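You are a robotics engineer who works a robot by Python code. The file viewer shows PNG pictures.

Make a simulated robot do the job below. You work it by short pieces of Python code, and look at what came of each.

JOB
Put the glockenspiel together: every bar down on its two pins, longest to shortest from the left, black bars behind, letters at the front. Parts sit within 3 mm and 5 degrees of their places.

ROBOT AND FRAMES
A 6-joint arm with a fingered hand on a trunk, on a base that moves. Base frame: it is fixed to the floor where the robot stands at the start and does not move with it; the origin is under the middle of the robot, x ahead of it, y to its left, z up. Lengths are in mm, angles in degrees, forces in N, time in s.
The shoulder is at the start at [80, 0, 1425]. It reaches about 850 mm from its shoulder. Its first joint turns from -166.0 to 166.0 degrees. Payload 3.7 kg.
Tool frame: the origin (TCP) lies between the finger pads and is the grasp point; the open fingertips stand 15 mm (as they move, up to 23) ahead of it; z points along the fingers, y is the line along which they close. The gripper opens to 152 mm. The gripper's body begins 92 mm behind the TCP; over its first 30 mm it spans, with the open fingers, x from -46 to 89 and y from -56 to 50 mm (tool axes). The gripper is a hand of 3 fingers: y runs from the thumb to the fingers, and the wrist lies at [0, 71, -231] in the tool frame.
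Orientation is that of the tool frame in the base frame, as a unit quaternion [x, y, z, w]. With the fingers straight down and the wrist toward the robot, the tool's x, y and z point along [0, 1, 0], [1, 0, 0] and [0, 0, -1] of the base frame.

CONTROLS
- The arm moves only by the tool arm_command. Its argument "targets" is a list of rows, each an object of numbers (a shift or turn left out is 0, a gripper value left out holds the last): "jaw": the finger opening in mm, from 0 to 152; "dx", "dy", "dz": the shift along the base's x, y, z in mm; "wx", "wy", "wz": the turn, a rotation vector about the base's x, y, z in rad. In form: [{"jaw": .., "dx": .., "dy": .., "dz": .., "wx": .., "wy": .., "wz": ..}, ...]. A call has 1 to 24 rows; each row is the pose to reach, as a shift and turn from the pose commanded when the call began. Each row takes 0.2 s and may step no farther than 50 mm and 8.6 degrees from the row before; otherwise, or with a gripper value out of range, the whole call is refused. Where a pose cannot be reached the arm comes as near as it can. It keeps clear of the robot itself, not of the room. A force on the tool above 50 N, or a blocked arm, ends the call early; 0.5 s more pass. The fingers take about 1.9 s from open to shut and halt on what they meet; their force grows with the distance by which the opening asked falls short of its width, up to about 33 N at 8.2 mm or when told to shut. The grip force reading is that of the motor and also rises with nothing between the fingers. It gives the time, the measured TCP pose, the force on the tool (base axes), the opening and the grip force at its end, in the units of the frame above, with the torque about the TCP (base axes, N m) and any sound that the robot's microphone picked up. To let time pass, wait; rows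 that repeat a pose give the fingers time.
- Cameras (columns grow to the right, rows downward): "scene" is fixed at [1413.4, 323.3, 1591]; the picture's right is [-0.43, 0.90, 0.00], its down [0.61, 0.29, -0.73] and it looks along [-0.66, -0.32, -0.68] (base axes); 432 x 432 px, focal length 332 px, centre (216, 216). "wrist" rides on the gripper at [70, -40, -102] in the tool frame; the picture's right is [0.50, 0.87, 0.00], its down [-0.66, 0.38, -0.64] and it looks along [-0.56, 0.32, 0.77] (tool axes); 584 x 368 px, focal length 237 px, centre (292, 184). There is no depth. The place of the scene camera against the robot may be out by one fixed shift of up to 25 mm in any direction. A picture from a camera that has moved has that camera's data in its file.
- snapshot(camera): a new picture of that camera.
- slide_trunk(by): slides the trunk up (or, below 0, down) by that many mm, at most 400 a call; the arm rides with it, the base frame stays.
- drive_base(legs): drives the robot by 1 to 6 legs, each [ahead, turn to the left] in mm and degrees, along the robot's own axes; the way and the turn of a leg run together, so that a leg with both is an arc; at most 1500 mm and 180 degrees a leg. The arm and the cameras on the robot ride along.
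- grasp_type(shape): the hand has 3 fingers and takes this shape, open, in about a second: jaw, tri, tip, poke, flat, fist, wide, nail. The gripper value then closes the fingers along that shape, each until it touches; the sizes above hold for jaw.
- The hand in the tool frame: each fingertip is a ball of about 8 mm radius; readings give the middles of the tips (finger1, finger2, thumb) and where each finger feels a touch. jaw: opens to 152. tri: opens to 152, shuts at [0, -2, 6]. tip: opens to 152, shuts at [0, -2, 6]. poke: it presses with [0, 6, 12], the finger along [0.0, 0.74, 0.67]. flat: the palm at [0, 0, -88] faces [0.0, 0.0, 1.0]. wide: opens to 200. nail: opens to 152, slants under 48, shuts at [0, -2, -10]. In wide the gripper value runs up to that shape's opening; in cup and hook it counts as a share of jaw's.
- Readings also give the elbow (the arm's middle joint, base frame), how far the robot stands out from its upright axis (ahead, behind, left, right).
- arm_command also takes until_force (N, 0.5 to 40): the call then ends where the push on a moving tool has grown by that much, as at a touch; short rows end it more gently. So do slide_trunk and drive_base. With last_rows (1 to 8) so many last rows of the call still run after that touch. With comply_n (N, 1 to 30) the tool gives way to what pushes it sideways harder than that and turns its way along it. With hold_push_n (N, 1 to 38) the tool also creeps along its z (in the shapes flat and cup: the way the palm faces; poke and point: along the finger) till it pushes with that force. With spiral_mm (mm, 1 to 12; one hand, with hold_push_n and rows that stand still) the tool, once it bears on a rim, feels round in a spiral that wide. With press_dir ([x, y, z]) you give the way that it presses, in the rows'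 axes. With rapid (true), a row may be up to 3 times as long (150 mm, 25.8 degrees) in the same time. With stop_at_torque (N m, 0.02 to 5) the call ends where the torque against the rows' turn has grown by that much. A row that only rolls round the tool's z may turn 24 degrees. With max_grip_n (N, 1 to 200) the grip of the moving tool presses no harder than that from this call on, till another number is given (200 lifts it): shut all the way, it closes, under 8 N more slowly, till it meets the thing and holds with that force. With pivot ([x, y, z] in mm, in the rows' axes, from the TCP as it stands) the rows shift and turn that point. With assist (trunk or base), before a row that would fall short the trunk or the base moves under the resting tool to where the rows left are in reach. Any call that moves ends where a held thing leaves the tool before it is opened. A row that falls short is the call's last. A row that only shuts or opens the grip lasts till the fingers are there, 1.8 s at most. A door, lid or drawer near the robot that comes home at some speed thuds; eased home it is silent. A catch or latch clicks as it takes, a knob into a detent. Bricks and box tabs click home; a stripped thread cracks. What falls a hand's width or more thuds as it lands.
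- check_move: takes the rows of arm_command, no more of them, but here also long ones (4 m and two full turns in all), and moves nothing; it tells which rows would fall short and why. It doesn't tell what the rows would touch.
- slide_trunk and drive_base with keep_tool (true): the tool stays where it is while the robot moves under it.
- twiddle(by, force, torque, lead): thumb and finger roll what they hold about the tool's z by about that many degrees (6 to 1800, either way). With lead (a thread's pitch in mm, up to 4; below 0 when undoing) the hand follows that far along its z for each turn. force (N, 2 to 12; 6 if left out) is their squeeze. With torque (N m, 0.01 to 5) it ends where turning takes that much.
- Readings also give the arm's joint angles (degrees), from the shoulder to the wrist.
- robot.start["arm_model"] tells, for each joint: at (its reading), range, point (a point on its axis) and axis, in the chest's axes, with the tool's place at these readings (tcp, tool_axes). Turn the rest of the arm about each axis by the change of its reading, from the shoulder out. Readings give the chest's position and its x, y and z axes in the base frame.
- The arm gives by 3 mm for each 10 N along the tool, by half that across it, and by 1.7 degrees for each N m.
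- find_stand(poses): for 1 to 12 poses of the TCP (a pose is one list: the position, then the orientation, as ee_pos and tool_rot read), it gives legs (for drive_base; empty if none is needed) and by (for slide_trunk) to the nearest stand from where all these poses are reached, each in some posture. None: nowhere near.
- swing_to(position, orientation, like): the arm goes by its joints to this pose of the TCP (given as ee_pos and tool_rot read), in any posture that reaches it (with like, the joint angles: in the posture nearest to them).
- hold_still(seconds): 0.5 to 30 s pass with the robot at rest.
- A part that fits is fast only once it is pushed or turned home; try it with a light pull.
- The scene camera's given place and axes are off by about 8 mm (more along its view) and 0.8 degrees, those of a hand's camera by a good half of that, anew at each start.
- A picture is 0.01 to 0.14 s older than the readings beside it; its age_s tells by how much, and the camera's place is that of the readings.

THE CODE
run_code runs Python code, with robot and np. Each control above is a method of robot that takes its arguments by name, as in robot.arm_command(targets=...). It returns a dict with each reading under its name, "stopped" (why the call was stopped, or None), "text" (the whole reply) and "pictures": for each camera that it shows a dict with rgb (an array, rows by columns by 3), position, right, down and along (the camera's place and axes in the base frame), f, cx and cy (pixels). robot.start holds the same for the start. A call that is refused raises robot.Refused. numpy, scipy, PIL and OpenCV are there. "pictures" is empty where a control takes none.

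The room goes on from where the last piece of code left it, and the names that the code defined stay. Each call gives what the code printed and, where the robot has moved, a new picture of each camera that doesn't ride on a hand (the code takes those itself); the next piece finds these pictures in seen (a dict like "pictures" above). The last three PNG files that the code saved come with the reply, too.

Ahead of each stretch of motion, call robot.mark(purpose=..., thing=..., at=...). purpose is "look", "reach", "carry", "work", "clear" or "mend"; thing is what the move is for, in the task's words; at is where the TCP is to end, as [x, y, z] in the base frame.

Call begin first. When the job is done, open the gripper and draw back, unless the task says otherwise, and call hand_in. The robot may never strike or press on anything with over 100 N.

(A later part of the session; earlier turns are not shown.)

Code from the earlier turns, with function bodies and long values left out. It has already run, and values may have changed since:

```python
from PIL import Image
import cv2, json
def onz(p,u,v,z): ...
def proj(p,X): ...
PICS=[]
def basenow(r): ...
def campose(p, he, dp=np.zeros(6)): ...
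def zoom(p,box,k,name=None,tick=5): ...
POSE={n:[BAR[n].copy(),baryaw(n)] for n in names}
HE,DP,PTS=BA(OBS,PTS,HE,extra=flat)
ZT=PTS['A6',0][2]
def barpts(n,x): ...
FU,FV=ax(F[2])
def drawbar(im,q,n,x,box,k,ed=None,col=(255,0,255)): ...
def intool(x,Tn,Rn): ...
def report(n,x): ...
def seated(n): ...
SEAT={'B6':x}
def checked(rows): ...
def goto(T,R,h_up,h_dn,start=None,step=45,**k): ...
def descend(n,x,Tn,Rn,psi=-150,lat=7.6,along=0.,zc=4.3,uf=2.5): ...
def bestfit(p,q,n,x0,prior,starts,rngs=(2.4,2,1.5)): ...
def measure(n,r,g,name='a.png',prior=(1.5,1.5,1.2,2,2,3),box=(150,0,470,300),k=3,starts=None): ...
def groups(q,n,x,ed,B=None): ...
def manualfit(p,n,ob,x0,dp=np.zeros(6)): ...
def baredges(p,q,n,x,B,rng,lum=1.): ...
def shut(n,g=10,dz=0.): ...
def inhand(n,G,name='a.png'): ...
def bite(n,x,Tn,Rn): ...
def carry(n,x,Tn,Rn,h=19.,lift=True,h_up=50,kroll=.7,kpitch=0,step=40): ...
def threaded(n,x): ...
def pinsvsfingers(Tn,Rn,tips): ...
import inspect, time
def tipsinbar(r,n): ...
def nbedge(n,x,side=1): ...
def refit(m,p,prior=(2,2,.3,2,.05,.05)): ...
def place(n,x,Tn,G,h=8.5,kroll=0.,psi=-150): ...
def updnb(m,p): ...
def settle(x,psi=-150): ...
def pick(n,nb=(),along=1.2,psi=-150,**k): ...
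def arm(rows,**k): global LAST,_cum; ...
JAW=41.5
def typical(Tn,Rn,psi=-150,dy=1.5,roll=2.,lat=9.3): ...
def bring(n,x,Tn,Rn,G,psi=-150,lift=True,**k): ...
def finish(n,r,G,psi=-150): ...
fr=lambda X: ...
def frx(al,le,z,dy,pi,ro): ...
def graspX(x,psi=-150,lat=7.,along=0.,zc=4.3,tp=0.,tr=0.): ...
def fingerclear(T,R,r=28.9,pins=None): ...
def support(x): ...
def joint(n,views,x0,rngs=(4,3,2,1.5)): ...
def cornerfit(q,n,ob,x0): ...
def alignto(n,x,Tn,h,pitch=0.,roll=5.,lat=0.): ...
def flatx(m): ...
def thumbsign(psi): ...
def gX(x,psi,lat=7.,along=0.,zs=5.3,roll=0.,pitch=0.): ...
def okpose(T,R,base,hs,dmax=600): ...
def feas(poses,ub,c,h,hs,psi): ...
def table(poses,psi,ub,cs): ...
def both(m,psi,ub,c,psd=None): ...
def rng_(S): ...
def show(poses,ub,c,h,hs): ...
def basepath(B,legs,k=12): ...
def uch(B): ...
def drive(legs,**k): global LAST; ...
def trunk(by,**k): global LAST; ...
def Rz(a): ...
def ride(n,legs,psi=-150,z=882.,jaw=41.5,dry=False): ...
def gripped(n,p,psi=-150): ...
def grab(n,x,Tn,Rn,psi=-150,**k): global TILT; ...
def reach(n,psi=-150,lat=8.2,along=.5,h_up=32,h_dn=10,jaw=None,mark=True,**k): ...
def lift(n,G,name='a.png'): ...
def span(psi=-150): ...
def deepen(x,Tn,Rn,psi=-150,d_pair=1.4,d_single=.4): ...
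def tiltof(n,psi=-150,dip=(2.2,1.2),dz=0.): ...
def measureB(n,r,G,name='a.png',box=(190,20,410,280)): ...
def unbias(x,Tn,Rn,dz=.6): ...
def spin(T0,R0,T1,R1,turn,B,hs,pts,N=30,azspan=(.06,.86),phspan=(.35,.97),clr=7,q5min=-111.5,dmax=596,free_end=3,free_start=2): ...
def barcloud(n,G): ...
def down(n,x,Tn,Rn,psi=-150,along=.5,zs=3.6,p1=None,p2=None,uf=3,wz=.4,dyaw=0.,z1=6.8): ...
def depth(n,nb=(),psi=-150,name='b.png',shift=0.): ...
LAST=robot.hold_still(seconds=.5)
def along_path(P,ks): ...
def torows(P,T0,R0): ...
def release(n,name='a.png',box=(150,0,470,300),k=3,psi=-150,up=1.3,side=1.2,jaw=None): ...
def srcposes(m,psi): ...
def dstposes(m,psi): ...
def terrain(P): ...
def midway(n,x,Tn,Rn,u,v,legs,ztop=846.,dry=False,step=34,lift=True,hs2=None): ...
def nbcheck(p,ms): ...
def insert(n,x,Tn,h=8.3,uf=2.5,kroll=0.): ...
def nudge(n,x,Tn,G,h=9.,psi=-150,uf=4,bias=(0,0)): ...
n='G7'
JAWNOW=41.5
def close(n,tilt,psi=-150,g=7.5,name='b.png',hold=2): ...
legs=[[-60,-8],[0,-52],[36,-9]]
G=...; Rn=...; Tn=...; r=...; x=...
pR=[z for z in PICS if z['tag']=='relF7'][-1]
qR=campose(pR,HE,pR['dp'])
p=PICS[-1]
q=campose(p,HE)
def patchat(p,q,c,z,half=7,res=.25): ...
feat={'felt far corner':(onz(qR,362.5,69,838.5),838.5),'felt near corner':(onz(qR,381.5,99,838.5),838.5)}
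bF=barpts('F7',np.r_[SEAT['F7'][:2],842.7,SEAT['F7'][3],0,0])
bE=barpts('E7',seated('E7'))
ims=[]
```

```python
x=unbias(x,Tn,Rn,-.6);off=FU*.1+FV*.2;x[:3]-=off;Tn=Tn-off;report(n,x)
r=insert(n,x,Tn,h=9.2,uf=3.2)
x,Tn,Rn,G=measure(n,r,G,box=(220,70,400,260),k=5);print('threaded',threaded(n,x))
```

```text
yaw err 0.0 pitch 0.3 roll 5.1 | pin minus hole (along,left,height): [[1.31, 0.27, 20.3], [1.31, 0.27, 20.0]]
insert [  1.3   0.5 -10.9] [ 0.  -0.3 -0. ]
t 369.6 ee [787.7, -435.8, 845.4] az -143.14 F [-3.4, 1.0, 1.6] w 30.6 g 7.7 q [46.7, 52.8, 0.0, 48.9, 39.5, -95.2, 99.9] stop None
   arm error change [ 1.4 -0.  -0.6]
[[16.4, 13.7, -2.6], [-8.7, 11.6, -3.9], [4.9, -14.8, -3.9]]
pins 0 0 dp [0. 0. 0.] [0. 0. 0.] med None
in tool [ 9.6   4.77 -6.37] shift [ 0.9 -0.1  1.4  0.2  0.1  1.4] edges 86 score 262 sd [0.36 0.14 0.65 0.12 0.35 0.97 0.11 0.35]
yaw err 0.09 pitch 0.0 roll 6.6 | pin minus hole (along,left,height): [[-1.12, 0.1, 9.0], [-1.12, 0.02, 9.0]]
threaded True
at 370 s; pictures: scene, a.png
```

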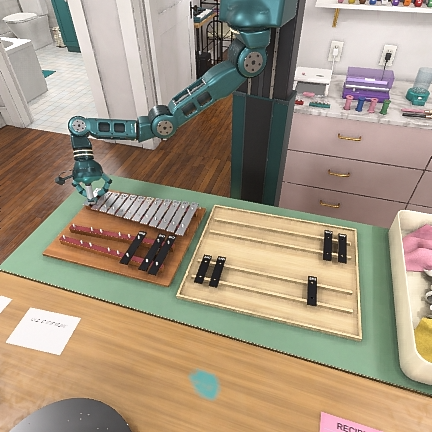

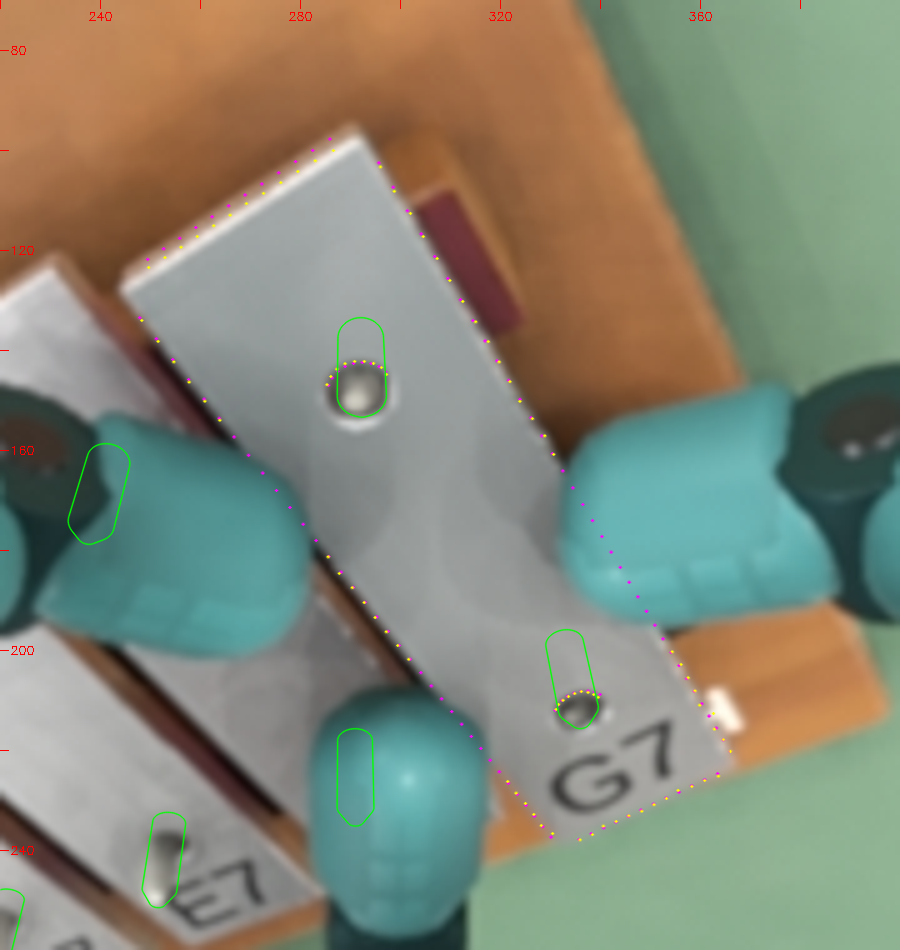

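```python
xs=release(n,box=(200,50,400,270),k=4)
ub,c,h=uch(basenow(LAST)[0]);print(show(srcposes('F#7',-150),ub,c,56.,basenow(LAST)[1]))
```

```text
t 371.0 ee [788.2, -436.8, 846.5] az -142.98 F [-0.1, 1.1, -0.1] w 38.0 g 0.0 q [46.7, 53.3, 0.0, 48.2, 39.5, -95.0, 99.6] stop None
   arm error change [ 0.3  0.2 -0.2]
37.63469026665484 [[23.6, 14.4, -9.5], [-24.0, 13.8, -9.9], [-0.1, -27.6, -9.3]] None
pins 0 0 dp [0. 0. 0.] [0. 0. 0.] med None
SEATED? G7 score 283 yaw err 0.42 pitch -0.2 roll 0.6 | pin minus hole (along,left,height): [[0.93, 0.48, -1.1], [0.93, 0.11, -0.9]]
d569 q5 -64 q6 168.1 elb(575,1037) | d581 q5 -61 q6 168.0 elb(581,1047) | d573 q5 -66 q6 168.6 elb(582,1049)
at 371 s; pictures: scene, a.png
```

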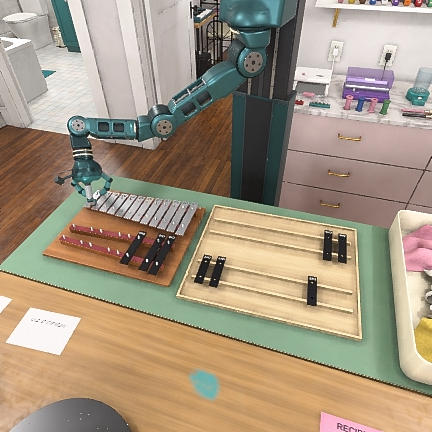

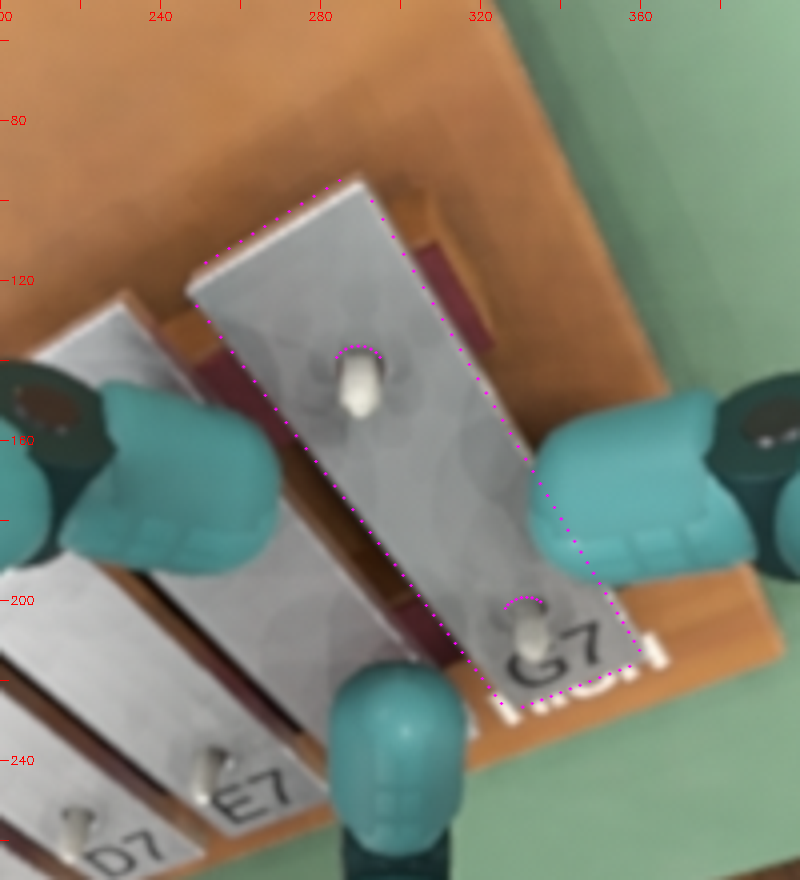

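```python
n='F#7';r=ride(n,[[0,55.5-h]])
if not r['stopped']: x,Tn,Rn=reach(n,h_up=0,mark=False,lat=8.);print(span())
```

```text
ride way u,v [(793, -532), (896, -364), (947, -174), (941, 23), (879, 211)] end stand [270.8 -95.1  55.5] max u 270.8
t 373.6 ee [867.3, -401.4, 880.9] az 154.68 F [0.4, -0.7, -1.0] w 40.6 g 0.0 q [33.8, 51.1, 0.0, 60.6, 7.3, -72.2, 169.8] stop None
   arm error change [ 0.8  0.2 -1.1]
t 376.9 ee [840.2, 342.5, 881.3] az -139.03 F [-0.4, 0.4, -0.6] w 40.6 g 0.1 q [33.8, 51.0, 0.0, 60.6, 7.3, -72.2, 169.6] stop None
   stand [270.3 -95.2  55.2] hs 1235.1 None
t 377.9 ee [832.5, 346.7, 833.9] az -138.41 F [0.1, 1.0, 0.4] w 40.6 g 0.0 q [33.2, 48.4, 0.0, 55.6, 7.7, -64.6, 168.7] stop None
   arm error change [-3.3  0.1  0.6]
[[25.5, 15.2, -9.9], [-24.7, 14.5, -10.3], [0.0, -30.0, -9.7]]
F#7 seen minus map [-0.02 -0.52  1.82 -0.2   0.   -0.  ] edges 101 score 263 med 0.25
44.34692347368902
at 378 s; pictures: scene, a.png
```

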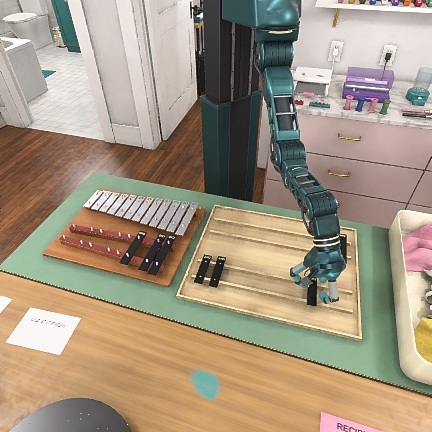

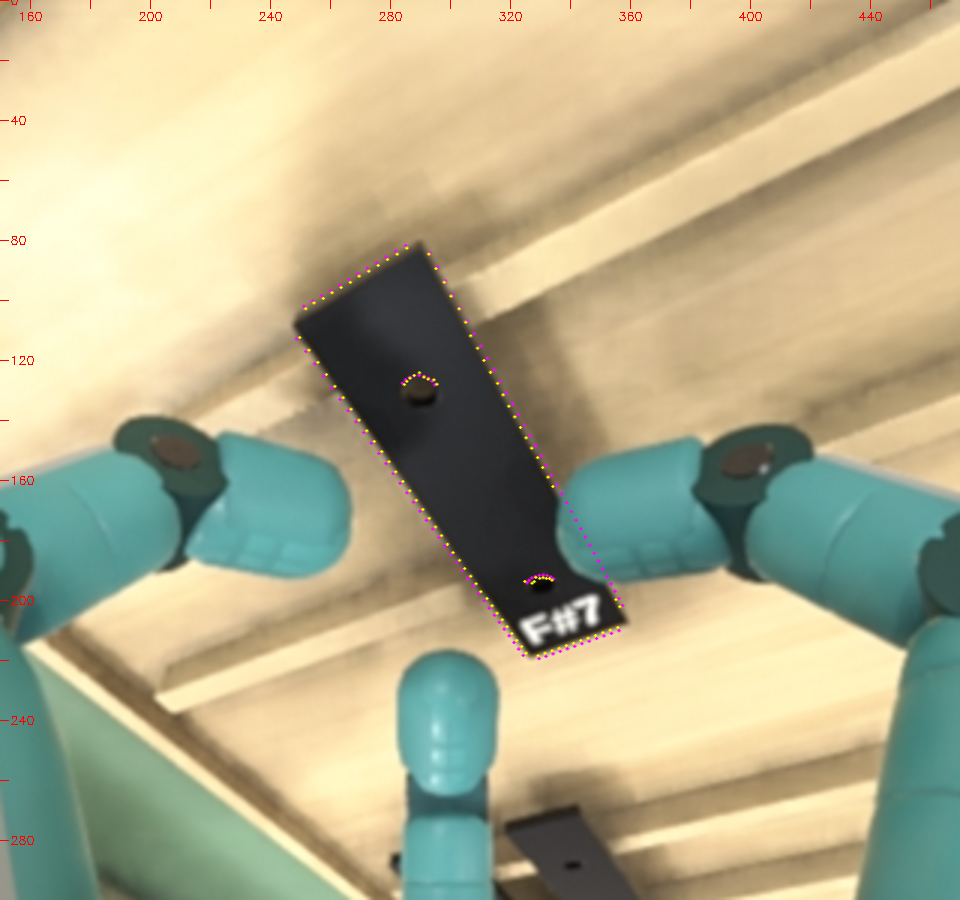

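```python
zb=x[2]-ZT;x=unbias(x,Tn,Rn,zb)
r=down(n,x,Tn,Rn,along=.3,p1=23.,p2=22.6,zs=3.3,wz=0,dyaw=.3)
x,Tn,Rn=depth(n);print('height over map',round(Tn[2]+9.9-ZT,1),'by camera with the earlier bias',round(Tn[2]+9.9-x[2]+zb,1))
```

```text
edge 60.0 pair 23.0 22.6 single -21.3 -21.7 other edge 60.0
t 379.2 ee [835.9, 347.1, 816.1] az -138.16 F [0.7, -0.9, 0.3] w 40.6 g 0.1 q [33.2, 48.6, 0.0, 51.5, 7.8, -60.9, 167.6] stop None
   arm error change [ 1.9  1.3 -1.1]
descend [  1.5  -0.9 -16.7] [-0.2 -0.1  0.2]
tips [[1.7, -21.2, 1.9], [-23.1, 22.5, 2.0], [27.8, 23.6, 1.4]] touch []
  F#7 moved [-0.4  0.2 -0.9  0.1 -0.  -0. ] score 228 z sd 0.3 bias -0.43 ball height 2.9
  tips [[1.8, -21.0, 3.1], [-22.8, 22.7, 3.2], [28.1, 23.8, 2.7]]
height over map 2.0 by camera with the earlier bias 4.7
at 379 s; pictures: scene, b.png
```

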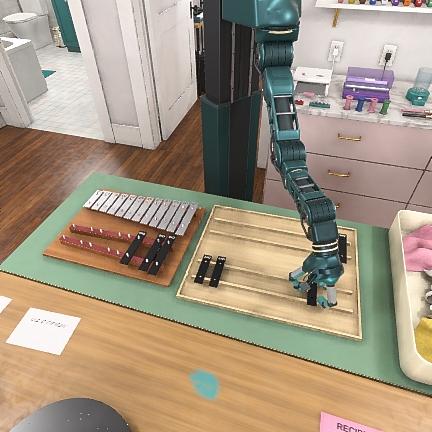

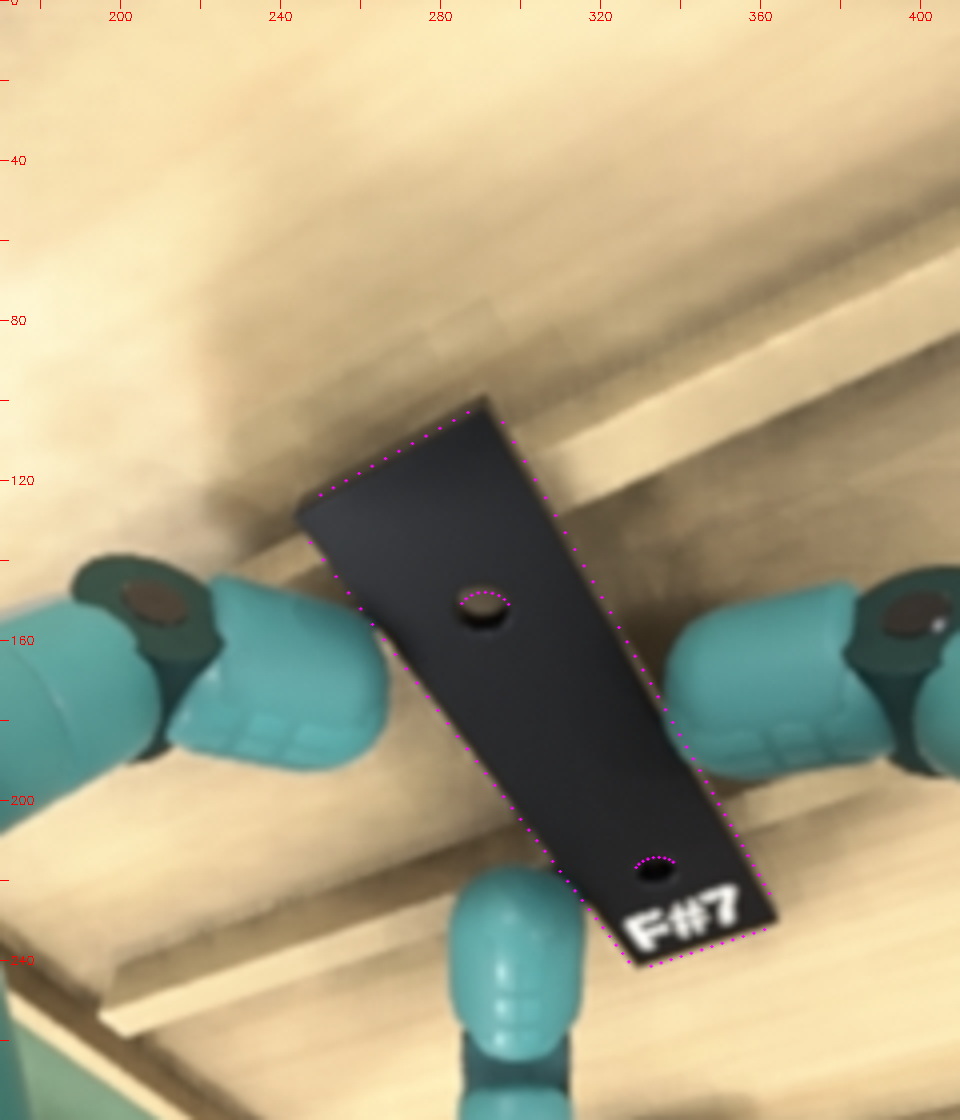

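```python
x,Tn,Rn,G=close(n,tiltof(n,dip=(1.6,1.2),dz=-.6),hold=2)
```

```text
t 380.4 ee [836.0, 346.6, 816.5] az -138.07 F [0.1, 0.3, 0.8] w 30.8 g 7.5 q [32.9, 50.6, 0.0, 47.8, 6.7, -61.0, 167.8] stop None
   arm error change [ 0.2 -0.2  0.6]
tips [[3.2, -18.2, 2.7], [-15.2, 17.6, 3.2], [22.4, 20.3, 2.1]] touch [[1.2, -13.5, -2.7], [-12.3, 10.5, -4.7], [20.5, 12.7, -5.0]]
[[22.9, 12.6, -9.7], [-17.3, 10.4, -10.9], [-0.7, -23.4, -10.7]] [[17.7, 11.7, -4.4], [-9.8, 11.2, -2.8], [4.8, -18.2, -3.4]]
gripped: moved by [ 1.4 -2.3 -0.2  3.4  0.1 -0.8] score 203 in tool [ 7.8  6.3 -7.2]
touch in bar axes [[-0.3, -11.3, -2.6], [-12.4, 13.4, -4.3], [20.4, 13.7, -4.4]]
at 380 s; pictures: scene, b.png
```

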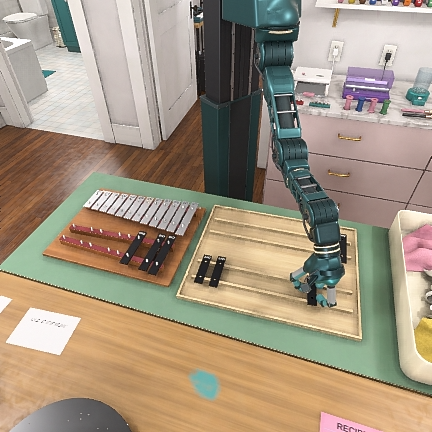

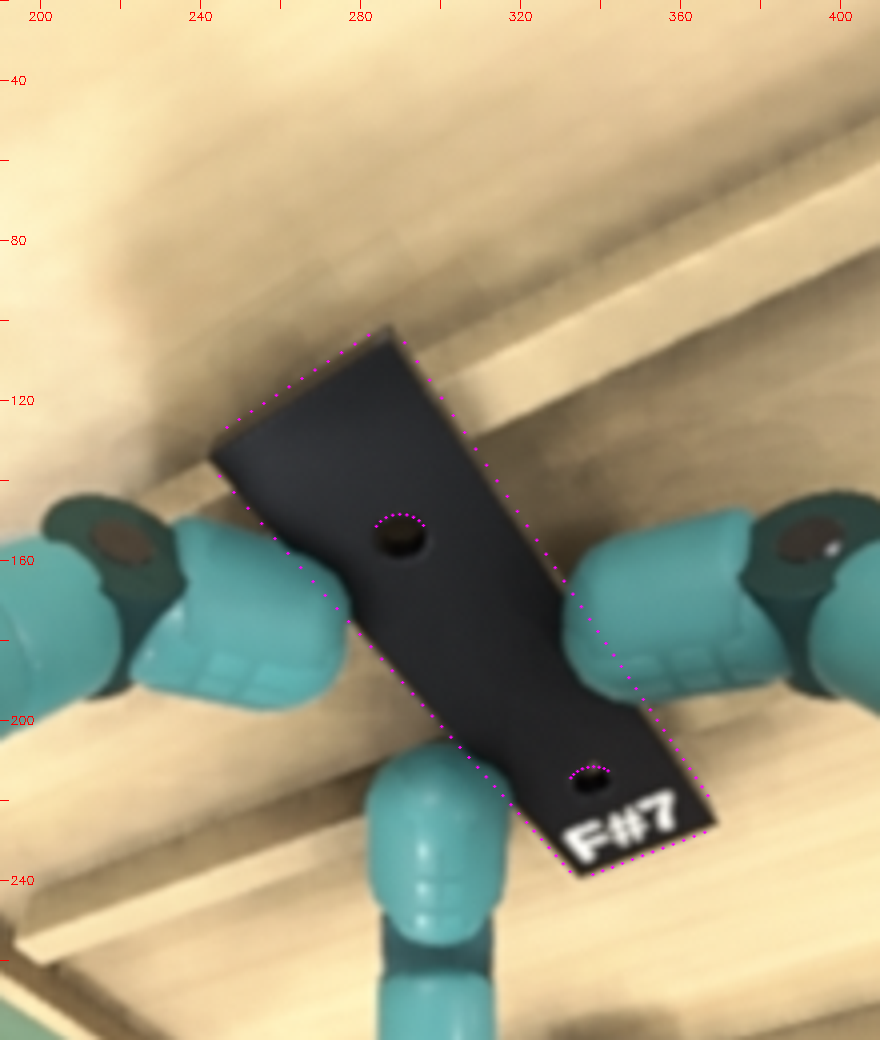

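```python
legs=[[-178,0],[0,-55.2],[105,0]]
r=midway(n,x,Tn,Rn,800,-85,legs,ztop=850.)
if not r['stopped'] and sum(t is not None for t in r['touch'])==3: x,Tn,Rn,G=inhand(n,G)
```

```text
d [463, 483, 506, 533, 561, 550, 542, 540, 543, 519, 495, 472, 449] q5 [-91, -87, -83, -77, -70, -73, -74, -74, -73, -78, -82, -85, -88] q6 [152, 155, 158, 160, 163, 165, 167, 169, 171, 172, 173, 174, 175] elbow [(512, 956), (498, 983), (488, 1033), (495, 1013), (499, 1014), (514, 976), (529, 948), (529, 948)]
stands [[270.1, -95.0, 55.2], [219.2, -168.1, 55.2], [168.4, -241.1, 55.2], [168.4, -241.1, 27.6], [168.4, -241.1, -0.0], [220.9, -241.2, -0.0], [273.4, -241.2, -0.0]]
Traceback (most recent call last):
  File "code197", line 2, in <module>
    r=midway(n,x,Tn,Rn,800,-85,legs,ztop=850.)
  File "code181", line 6, in midway
    assert all(okpose(T,R,b,hs) is not None for b in path) and (not hs2 or okpose(T,R,path[-1],hs2) is not None)
           ^^^^^^^^^^^^^^^^^^^^^^^^^^^^^^^^^^^^^^^^^^^^^^^^^^^^^^^^^^^^^^^^^^^^^^^^^^^^^^^^^^^^^^^^^^^^^^^^^^^^^
AssertionError
at 380 s; pictures: none, as the robot has not moved
```

```python
src=inspect.getsource(midway).replace('ztop,F[2],','ztop,yaw or F[2],').replace('hs2=None)','hs2=None,yaw=None)');exec(src)
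r=midway(n,x,Tn,Rn,812,-100,legs,ztop=850.,yaw=14.)
if not r['stopped'] and sum(t is not None for t in r['touch'])==3: x,Tn,Rn,G=inhand(n,G)
```

```text
d [479, 498, 520, 545, 572, 560, 552, 549, 551, 526, 502, 479, 455] q5 [-92, -88, -83, -77, -69, -72, -73, -74, -73, -78, -82, -85, -88] q6 [145, 147, 150, 152, 153, 156, 158, 160, 162, 164, 165, 167, 168] elbow [(524, 965), (508, 994), (499, 1047), (505, 1023), (509, 1022), (522, 981), (537, 951), (537, 951)]
stands [[270.1, -95.0, 55.2], [219.2, -168.1, 55.2], [168.4, -241.1, 55.2], [168.4, -241.1, 27.6], [168.4, -241.1, -0.0], [220.9, -241.2, -0.0], [273.4, -241.2, -0.0]]
t 383.5 ee [815.4, 46.4, 843.1] az -138.95 F [1.4, 0.0, -0.3] w 29.6 g 7.5 q [65.8, 31.7, 0.0, 91.0, 24.0, -92.1, 144.5] stop None
   arm error change [-1.4 -0.6  0.7]
[[22.9, 14.1, -9.9], [-16.4, 8.9, -12.5], [0.4, -20.0, -11.6]] [[18.2, 14.3, -1.8], [-9.4, 11.0, -4.4], [4.1, -15.5, -3.2]]
[816.3  36.  849.2  12.5   1.4   3.2] [ 8.3  6.6 -6.3] 274 {'s+': -0.41, 'e+': 0.43, 'h+': -0.22, 's-': -0.54, 'e-': -0.37, 'h-': -0.35}
touch in bar axes [[-2.0, -12.7, -3.4], [-12.3, 13.2, -3.1], [17.4, 13.9, -4.3]]
at 383 s; pictures: scene, a.png
```

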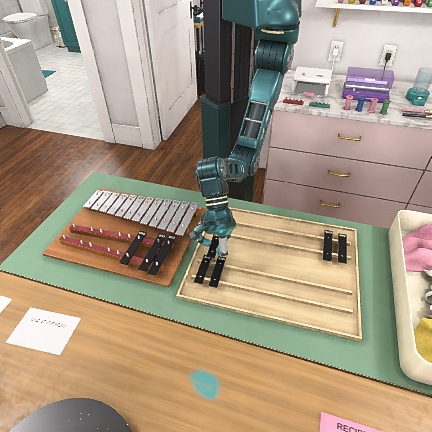

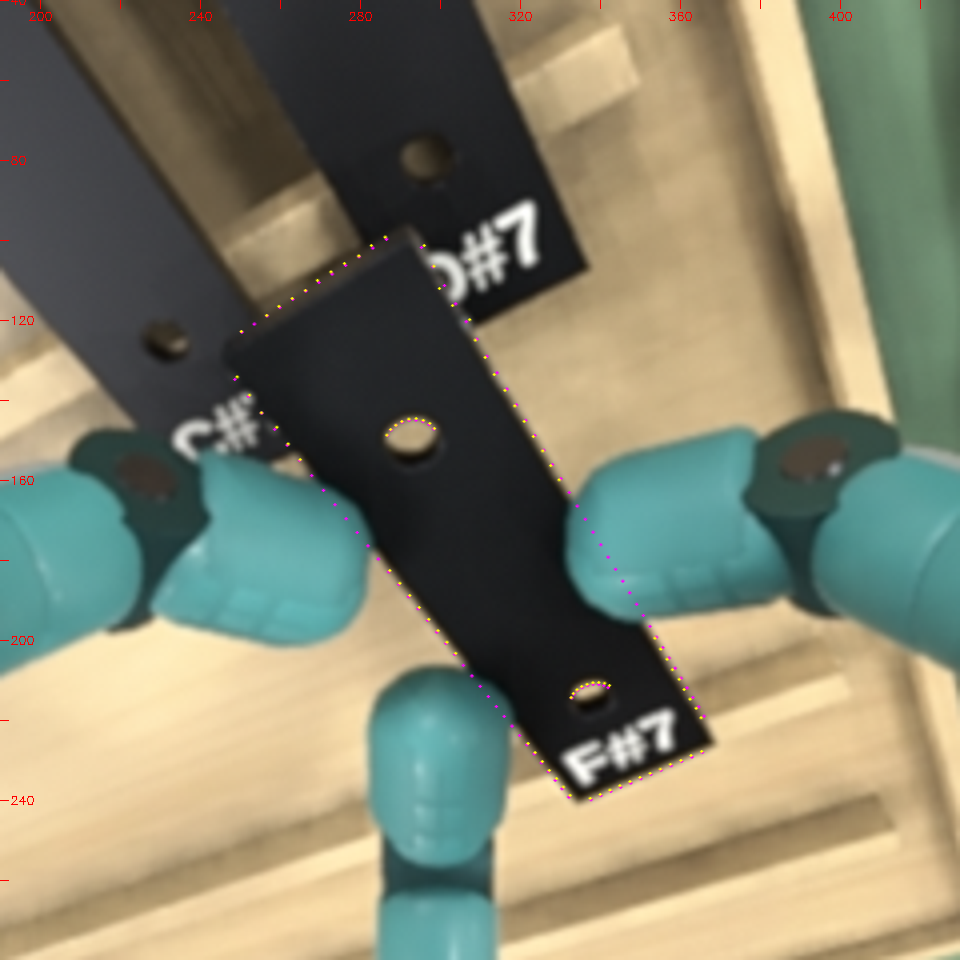

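```python
r=drive(legs,keep_tool=True);print(r['fingertips'])
x,Tn,Rn,G=inhand(n,G);st=uch(basenow(LAST)[0]);hs=basenow(LAST)[1];print(show(dstposes(n,-150),*st,hs))
for m in('G#6','A#6'): print(m,'src',show(srcposes(m,-90)[1:],*st,hs),'dst',show(dstposes(m,-90),*st,hs))
```

```text
t 399.9 ee [814.3, 45.8, 844.1] az -138.79 F [0.3, 0.5, -0.2] w 29.6 g 7.8 q [-17.8, 30.1, 0.0, 94.1, 8.3, -86.9, 167.2] stop stopped in leg 3: the robot was blocked (the scanner: something stands in the base's way); the commanded pose is now the measured one
   stand [ 259.7 -241.1   -0.4] hs 1237.0 [[17.4, 13.7, -2.3], [-8.8, 10.6, -4.2], [4.6, -14.4, -4.2]]
[[22.8, 13.9, -8.9], [-16.4, 8.9, -12.5], [0.4, -20.0, -11.6]]
[816.1  35.8 850.1  12.6   1.6   4.2] [ 8.5  6.3 -6. ] 278 {'s+': -0.42, 'e+': 0.6, 'h+': -0.19, 's-': -0.52, 'e-': -0.37, 'h-': -0.29}
touch in bar axes [[-2.2, -11.7, -2.5], [-12.0, 12.9, -3.2], [16.4, 13.1, -3.0]]
d596 q5 -76 q6 112.7 elb(595,1092) | d590 q5 -81 q6 116.2 elb(595,1092)
G#6 src d568 q5 -71 q6 134.5 elb(522,1027) | d560 q5 -75 q6 137.1 elb(524,1031) dst d595 q5 -106 q6 77.8 elb(629,1089) | d589 q5 -111 q6 81.9 elb(629,1088)
A#6 src d599 q5 -58 q6 131.8 elb(533,1083) | d591 q5 -64 q6 135.6 elb(532,1078) dst d607 q5 None q6 None elb(0,0) | d600 q5 -108 q6 75.4 elb(633,1116)
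at 400 s; pictures: scene, a.png
```

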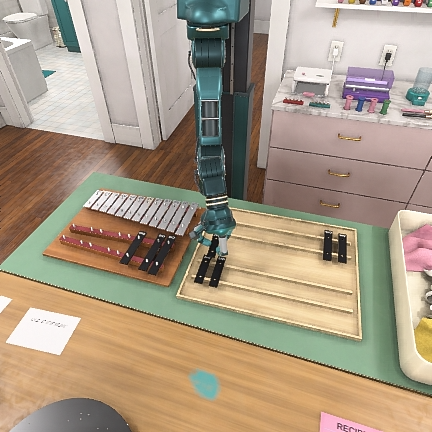

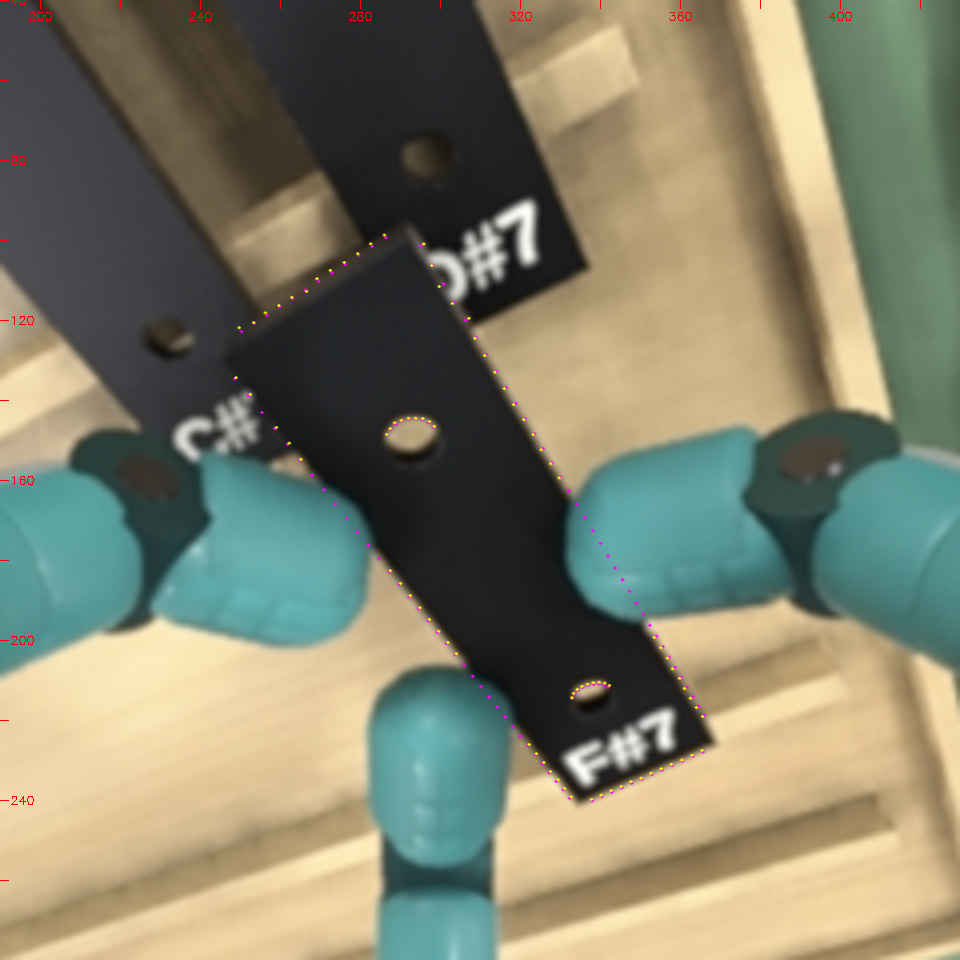

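```python
import inspect
r=carry(n,x,Tn,Rn,kroll=0,kpitch=1,lift=False,step=34,h_up=30)
x,Tn,Rn,x2=measureB(n,r,G)
```

```text
t 403.6 ee [950.6, -397.5, 854.9] az -143.5 F [0.5, 0.0, -0.8] w 29.5 g 7.8 q [33.9, 58.2, 0.0, 39.4, 34.2, -77.4, 115.9] stop None
   arm error change [ 2.1 -0.7 -0.9]
[[24.4, 13.9, -8.5], [-16.4, 8.9, -12.5], [0.4, -20.0, -11.6]] [[17.1, 15.3, -2.1], [-8.7, 10.6, -4.0], [5.1, -14.0, -3.9]]
pins 3 0 dp [ 0.44 -0.08 -0.04] [ 0.01 -0.02  0.  ] med 0.1
yaw err -0.13 pitch -0.2 roll 3.9 | pin minus hole (along,left,height): [[-1.44, 0.62, 19.2], [-1.44, 0.74, 19.4]]
  edge fit shift [ 0.4 -0.1  0.3  0.4  0.6 -0.5] score 245 bias -0.46 yaw err 0.22 pitch 0.4 roll 3.4 | pin minus hole (along,left,height): [[-1.76, 0.94, 19.8], [-1.76, 0.73, 19.4]]
at 404 s; pictures: scene, a.png
```

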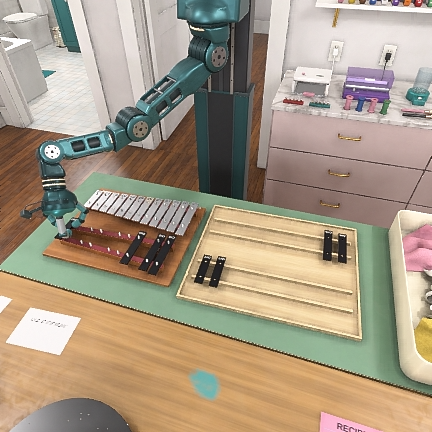

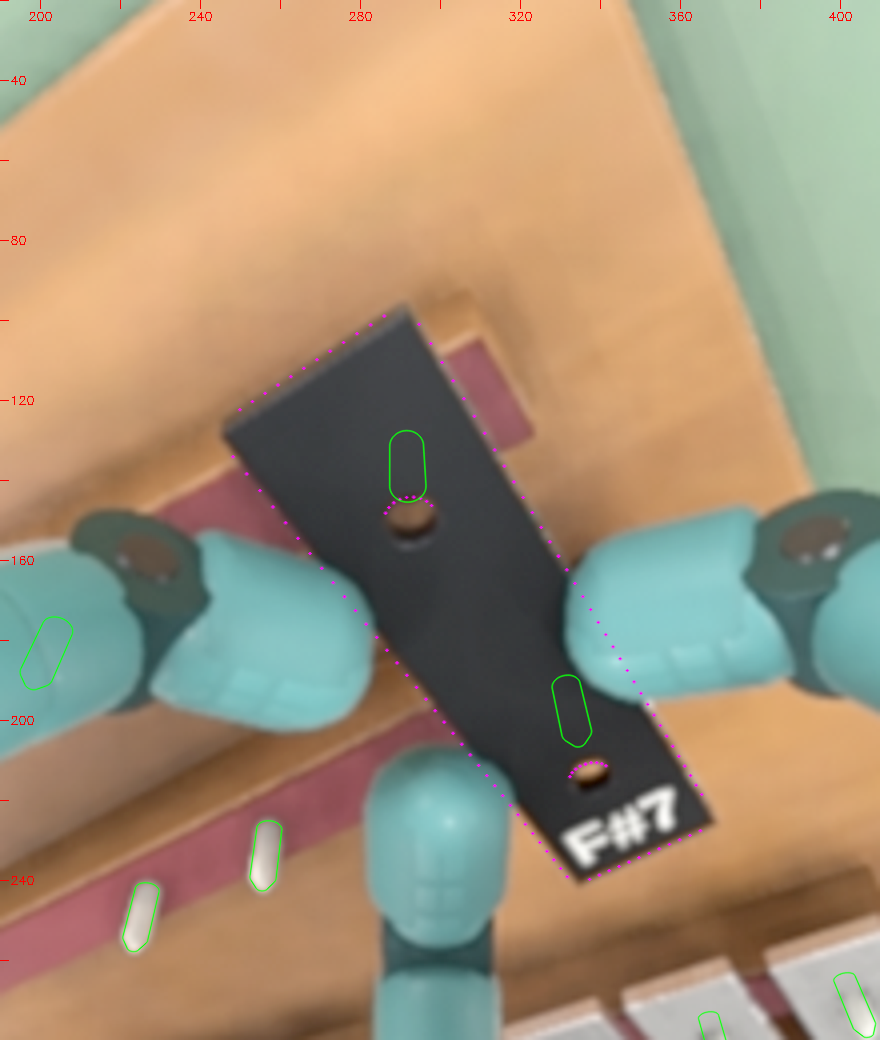

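```python
x=unbias((x+x2)/2,Tn,Rn,.5);G=intool(x,Tn,Rn);report(n,x)
r=insert(n,x,Tn,h=8,uf=3.2)
x,Tn,Rn,x2=measureB(n,r,G)
```

```text
yaw err 0.05 pitch 0.1 roll 3.7 | pin minus hole (along,left,height): [[-1.24, 0.63, 19.0], [-1.24, 0.59, 18.9]]
insert [ -1.3   0.5 -10.9] [ 0.  -0.1 -0. ]
t 405.1 ee [949.9, -395.5, 843.3] az -143.4 F [0.3, 0.1, -0.1] w 29.5 g 7.4 q [33.9, 57.3, 0.0, 39.1, 34.4, -76.4, 115.1] stop None
   arm error change [ 0.6  1.5 -0.7]
[[17.1, 15.1, -1.9], [-9.8, 10.3, -4.0], [5.7, -14.1, -3.7]]
pins 6 0 dp [-0.94 -0.52  0.44] [ 0.07 -0.    0.03] med 0.12
yaw err 0.17 pitch 0.1 roll 3.7 | pin minus hole (along,left,height): [[1.17, -0.59, 7.7], [1.17, -0.75, 7.6]]
  edge fit shift [ 0.5  0.1  0.3  0.1  0.3 -0.6] score 231 bias -0.33 yaw err 0.27 pitch 0.4 roll 3.2 | pin minus hole (along,left,height): [[0.67, -0.58, 8.1], [0.67, -0.82, 7.8]]
at 405 s; pictures: scene, a.png
```

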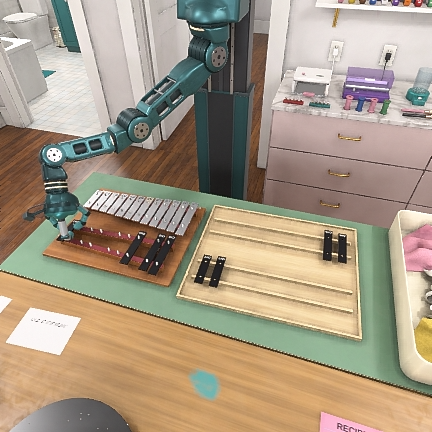

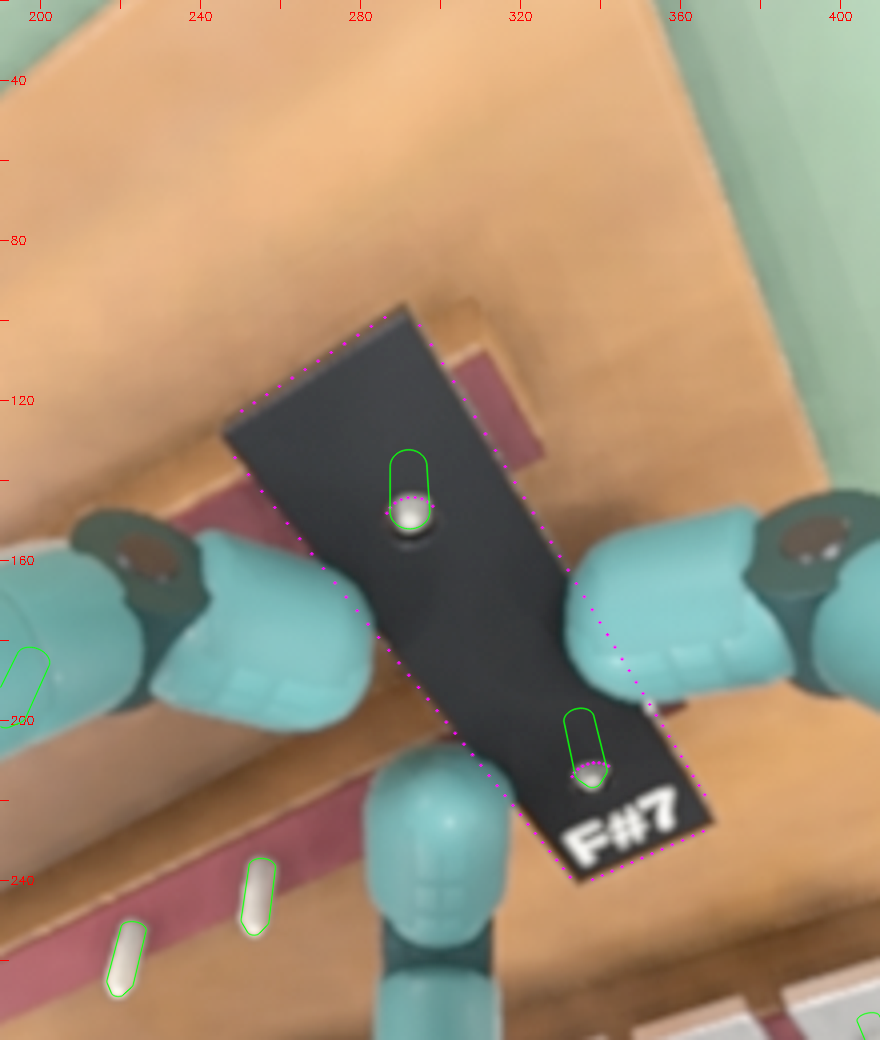

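```python
xs=release(n)
```

```text
t 406.5 ee [948.3, -397.8, 844.5] az -143.5 F [-0.2, 0.4, 0.2] w 39.3 g 0.0 q [34.1, 57.3, 0.0, 39.2, 34.4, -76.6, 115.1] stop None
   arm error change [-1.8 -1.1 -0.1]
40.16297712906608 [[24.4, 13.5, -10.6], [-25.4, 14.3, -10.0], [0.0, -27.9, -9.8]] None
pins 4 0 dp [ 0.14 -0.05  0.74] [-0.01  0.    0.04] med 0.14
SEATED? F#7 score 242 yaw err -0.22 pitch 0.8 roll -2.9 | pin minus hole (along,left,height): [[0.48, -0.05, 0.2], [0.48, 0.14, -0.5]]
at 407 s; pictures: scene, a.png
```

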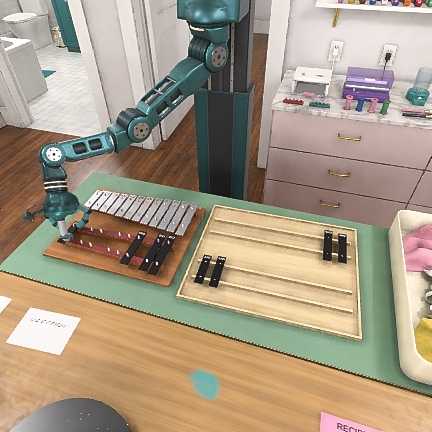

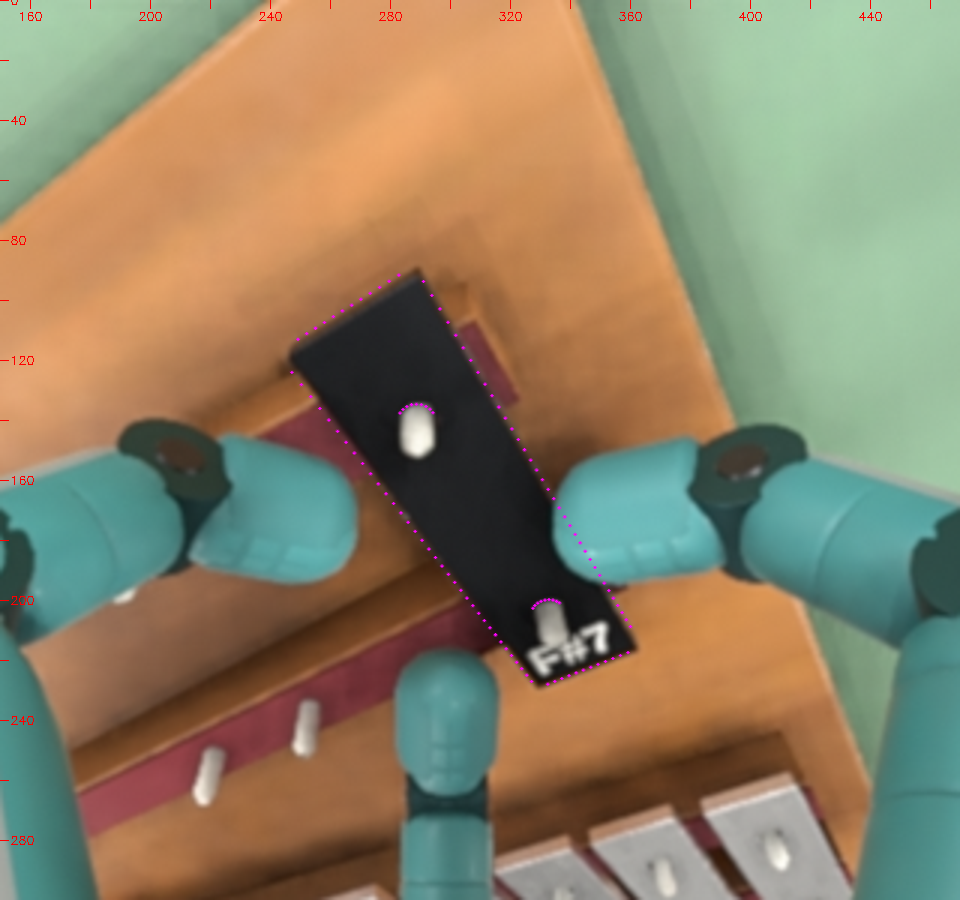

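```python
print(uch(basenow(LAST)[0]), basenow(LAST))
u_,c_,h_=uch(basenow(LAST)[0])
for m in ['C#7','D#7']:
    print(m,POSE[m],'src',show(srcposes(m,-150),u_,c_,h_,1237));print('    dst',show(dstposes(m,-150),u_,c_,h_,1237))
print(nbedge('C#7',flatx('C#7'),-1),nbedge('C#7',flatx('C#7'),1), JAW, JAWNOW)
```

```text
[ 259.7 -241.3   -0.4] ((294.2, -197.7, np.float64(8.551446835430635)), 1237.0)
C#7 [array([883.8       ,  76.7       , 824.30095788]), 10.3] src d535 q5 -72 q6 166.1 elb(578,1002) | d547 q5 -70 q6 165.9 elb(582,1007) | d539 q5 -75 q6 166.6 elb(586,1012)
    dst d551 q5 -84 q6 128.3 elb(581,1023) | d544 q5 -88 q6 130.6 elb(585,1030)
D#7 [array([893.25308017,  35.96807025, 824.26998016]), np.float64(9.640505820320486)] src d528 q5 -74 q6 162.7 elb(577,995) | d540 q5 -72 q6 162.3 elb(580,999) | d531 q5 -77 q6 163.2 elb(585,1004)
    dst d565 q5 -83 q6 124.0 elb(584,1039) | d557 q5 -87 q6 126.5 elb(588,1045)
(array([28.96628102, 29.24254149, 29.51880197]), 'D#7') (array([60., 60., 60.]), None) 41.5 40.16297712906608
at 407 s; pictures: none, as the robot has not moved
```

```python
import linecache,re
ks=[k for k in linecache.cache if not k.startswith('/')]
print(len(ks),ks[-3:])
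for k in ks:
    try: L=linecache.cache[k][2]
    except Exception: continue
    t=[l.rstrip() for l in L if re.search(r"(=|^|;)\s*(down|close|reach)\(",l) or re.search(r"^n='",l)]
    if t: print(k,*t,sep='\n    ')
```

```text
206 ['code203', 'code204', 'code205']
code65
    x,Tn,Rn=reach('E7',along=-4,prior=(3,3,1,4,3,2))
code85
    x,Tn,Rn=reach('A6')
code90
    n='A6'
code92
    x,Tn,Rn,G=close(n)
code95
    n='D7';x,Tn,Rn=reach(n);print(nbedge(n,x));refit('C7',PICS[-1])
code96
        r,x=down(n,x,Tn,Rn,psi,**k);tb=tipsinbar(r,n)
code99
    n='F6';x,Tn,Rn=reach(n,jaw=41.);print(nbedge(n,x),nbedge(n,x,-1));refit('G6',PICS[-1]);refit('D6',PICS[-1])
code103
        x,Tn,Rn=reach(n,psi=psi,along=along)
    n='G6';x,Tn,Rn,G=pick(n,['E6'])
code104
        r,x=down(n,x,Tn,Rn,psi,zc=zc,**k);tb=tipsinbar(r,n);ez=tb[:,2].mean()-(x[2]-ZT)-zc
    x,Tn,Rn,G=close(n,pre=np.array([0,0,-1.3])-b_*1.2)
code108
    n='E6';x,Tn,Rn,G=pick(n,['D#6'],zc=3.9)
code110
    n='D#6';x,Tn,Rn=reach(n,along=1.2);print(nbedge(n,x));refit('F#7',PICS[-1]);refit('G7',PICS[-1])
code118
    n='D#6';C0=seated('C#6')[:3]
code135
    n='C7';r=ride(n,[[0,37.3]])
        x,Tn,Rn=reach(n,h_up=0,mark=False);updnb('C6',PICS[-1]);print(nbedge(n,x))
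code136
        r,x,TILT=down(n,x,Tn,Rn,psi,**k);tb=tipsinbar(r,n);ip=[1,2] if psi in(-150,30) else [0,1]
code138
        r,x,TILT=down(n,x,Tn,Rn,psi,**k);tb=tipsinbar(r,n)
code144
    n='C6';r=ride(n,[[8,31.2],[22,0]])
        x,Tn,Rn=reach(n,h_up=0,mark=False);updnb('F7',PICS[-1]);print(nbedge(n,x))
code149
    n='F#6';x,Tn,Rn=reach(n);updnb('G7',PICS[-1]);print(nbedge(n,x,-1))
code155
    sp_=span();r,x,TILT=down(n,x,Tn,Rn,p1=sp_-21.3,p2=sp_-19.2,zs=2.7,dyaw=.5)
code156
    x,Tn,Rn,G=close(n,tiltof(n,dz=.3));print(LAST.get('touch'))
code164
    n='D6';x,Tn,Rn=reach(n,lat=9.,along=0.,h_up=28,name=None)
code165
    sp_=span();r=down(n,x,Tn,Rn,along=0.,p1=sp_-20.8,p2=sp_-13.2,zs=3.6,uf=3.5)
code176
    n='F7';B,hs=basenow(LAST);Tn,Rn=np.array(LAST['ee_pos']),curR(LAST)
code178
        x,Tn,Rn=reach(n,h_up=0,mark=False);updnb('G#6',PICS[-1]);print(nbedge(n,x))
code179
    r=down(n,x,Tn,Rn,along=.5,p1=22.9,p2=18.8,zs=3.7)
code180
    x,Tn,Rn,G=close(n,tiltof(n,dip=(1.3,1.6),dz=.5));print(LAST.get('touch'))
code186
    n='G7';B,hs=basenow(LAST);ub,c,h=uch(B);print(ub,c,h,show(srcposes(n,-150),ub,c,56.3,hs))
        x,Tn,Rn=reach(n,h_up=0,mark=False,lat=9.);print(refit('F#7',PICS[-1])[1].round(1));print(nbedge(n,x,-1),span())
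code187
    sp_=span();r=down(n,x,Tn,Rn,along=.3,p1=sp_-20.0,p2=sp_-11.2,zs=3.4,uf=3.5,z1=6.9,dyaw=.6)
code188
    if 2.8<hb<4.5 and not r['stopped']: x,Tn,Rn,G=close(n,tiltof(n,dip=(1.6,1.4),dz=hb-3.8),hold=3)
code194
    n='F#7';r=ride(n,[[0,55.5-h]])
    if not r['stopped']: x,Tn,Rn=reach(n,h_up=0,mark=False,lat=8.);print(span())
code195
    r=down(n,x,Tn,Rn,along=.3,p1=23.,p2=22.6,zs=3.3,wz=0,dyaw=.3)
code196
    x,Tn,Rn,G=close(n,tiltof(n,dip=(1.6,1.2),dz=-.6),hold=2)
at 407 s; pictures: none, as the robot has not moved
```

```python
n='C#7';JAWNOW=41.5   # 40.2 now: near enough, no change of the opening
x,Tn,Rn=reach(n,lat=9.,h_up=34)
p=PICS[-1];q=campose(p,HE);sc,xn=refit('D#7',p);print(nbedge(n,x,-1),span())
box=(190,0,480,290);z_=drawbar(drawbar(zoom(p,box,3,None,20),q,n,x,box,3),q,'D#7',xn,box,3);a=np.array(z_).astype(float);Image.fromarray((255*(a/255)**.7).astype(np.uint8)).save('a.png')
```

```text
t 409.6 ee [884.2, 88.3, 835.0] az -139.8 F [-0.3, 0.9, 0.4] w 39.3 g 0.1 q [-18.1, 41.7, 0.0, 69.5, 9.0, -72.2, 166.8] stop None
   arm error change [1.5 2.7 1.7]
[[24.4, 13.5, -10.6], [-25.4, 14.3, -10.0], [0.0, -27.9, -9.8]]
C#7 seen minus map [ 0.62  0.81  0.55  0.22  0.   -0.  ] edges 102 score 297 med 0.25
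 neighbour D#7 [ 0.2 -0.3  0.   0.4  0.  -0. ] score 198 sd [0.1  0.06 0.19 0.09]
(array([29.57088658, 29.93903028, 30.30717398]), 'D#7') 42.14784849833147
at 410 s; pictures: scene, a.png
```

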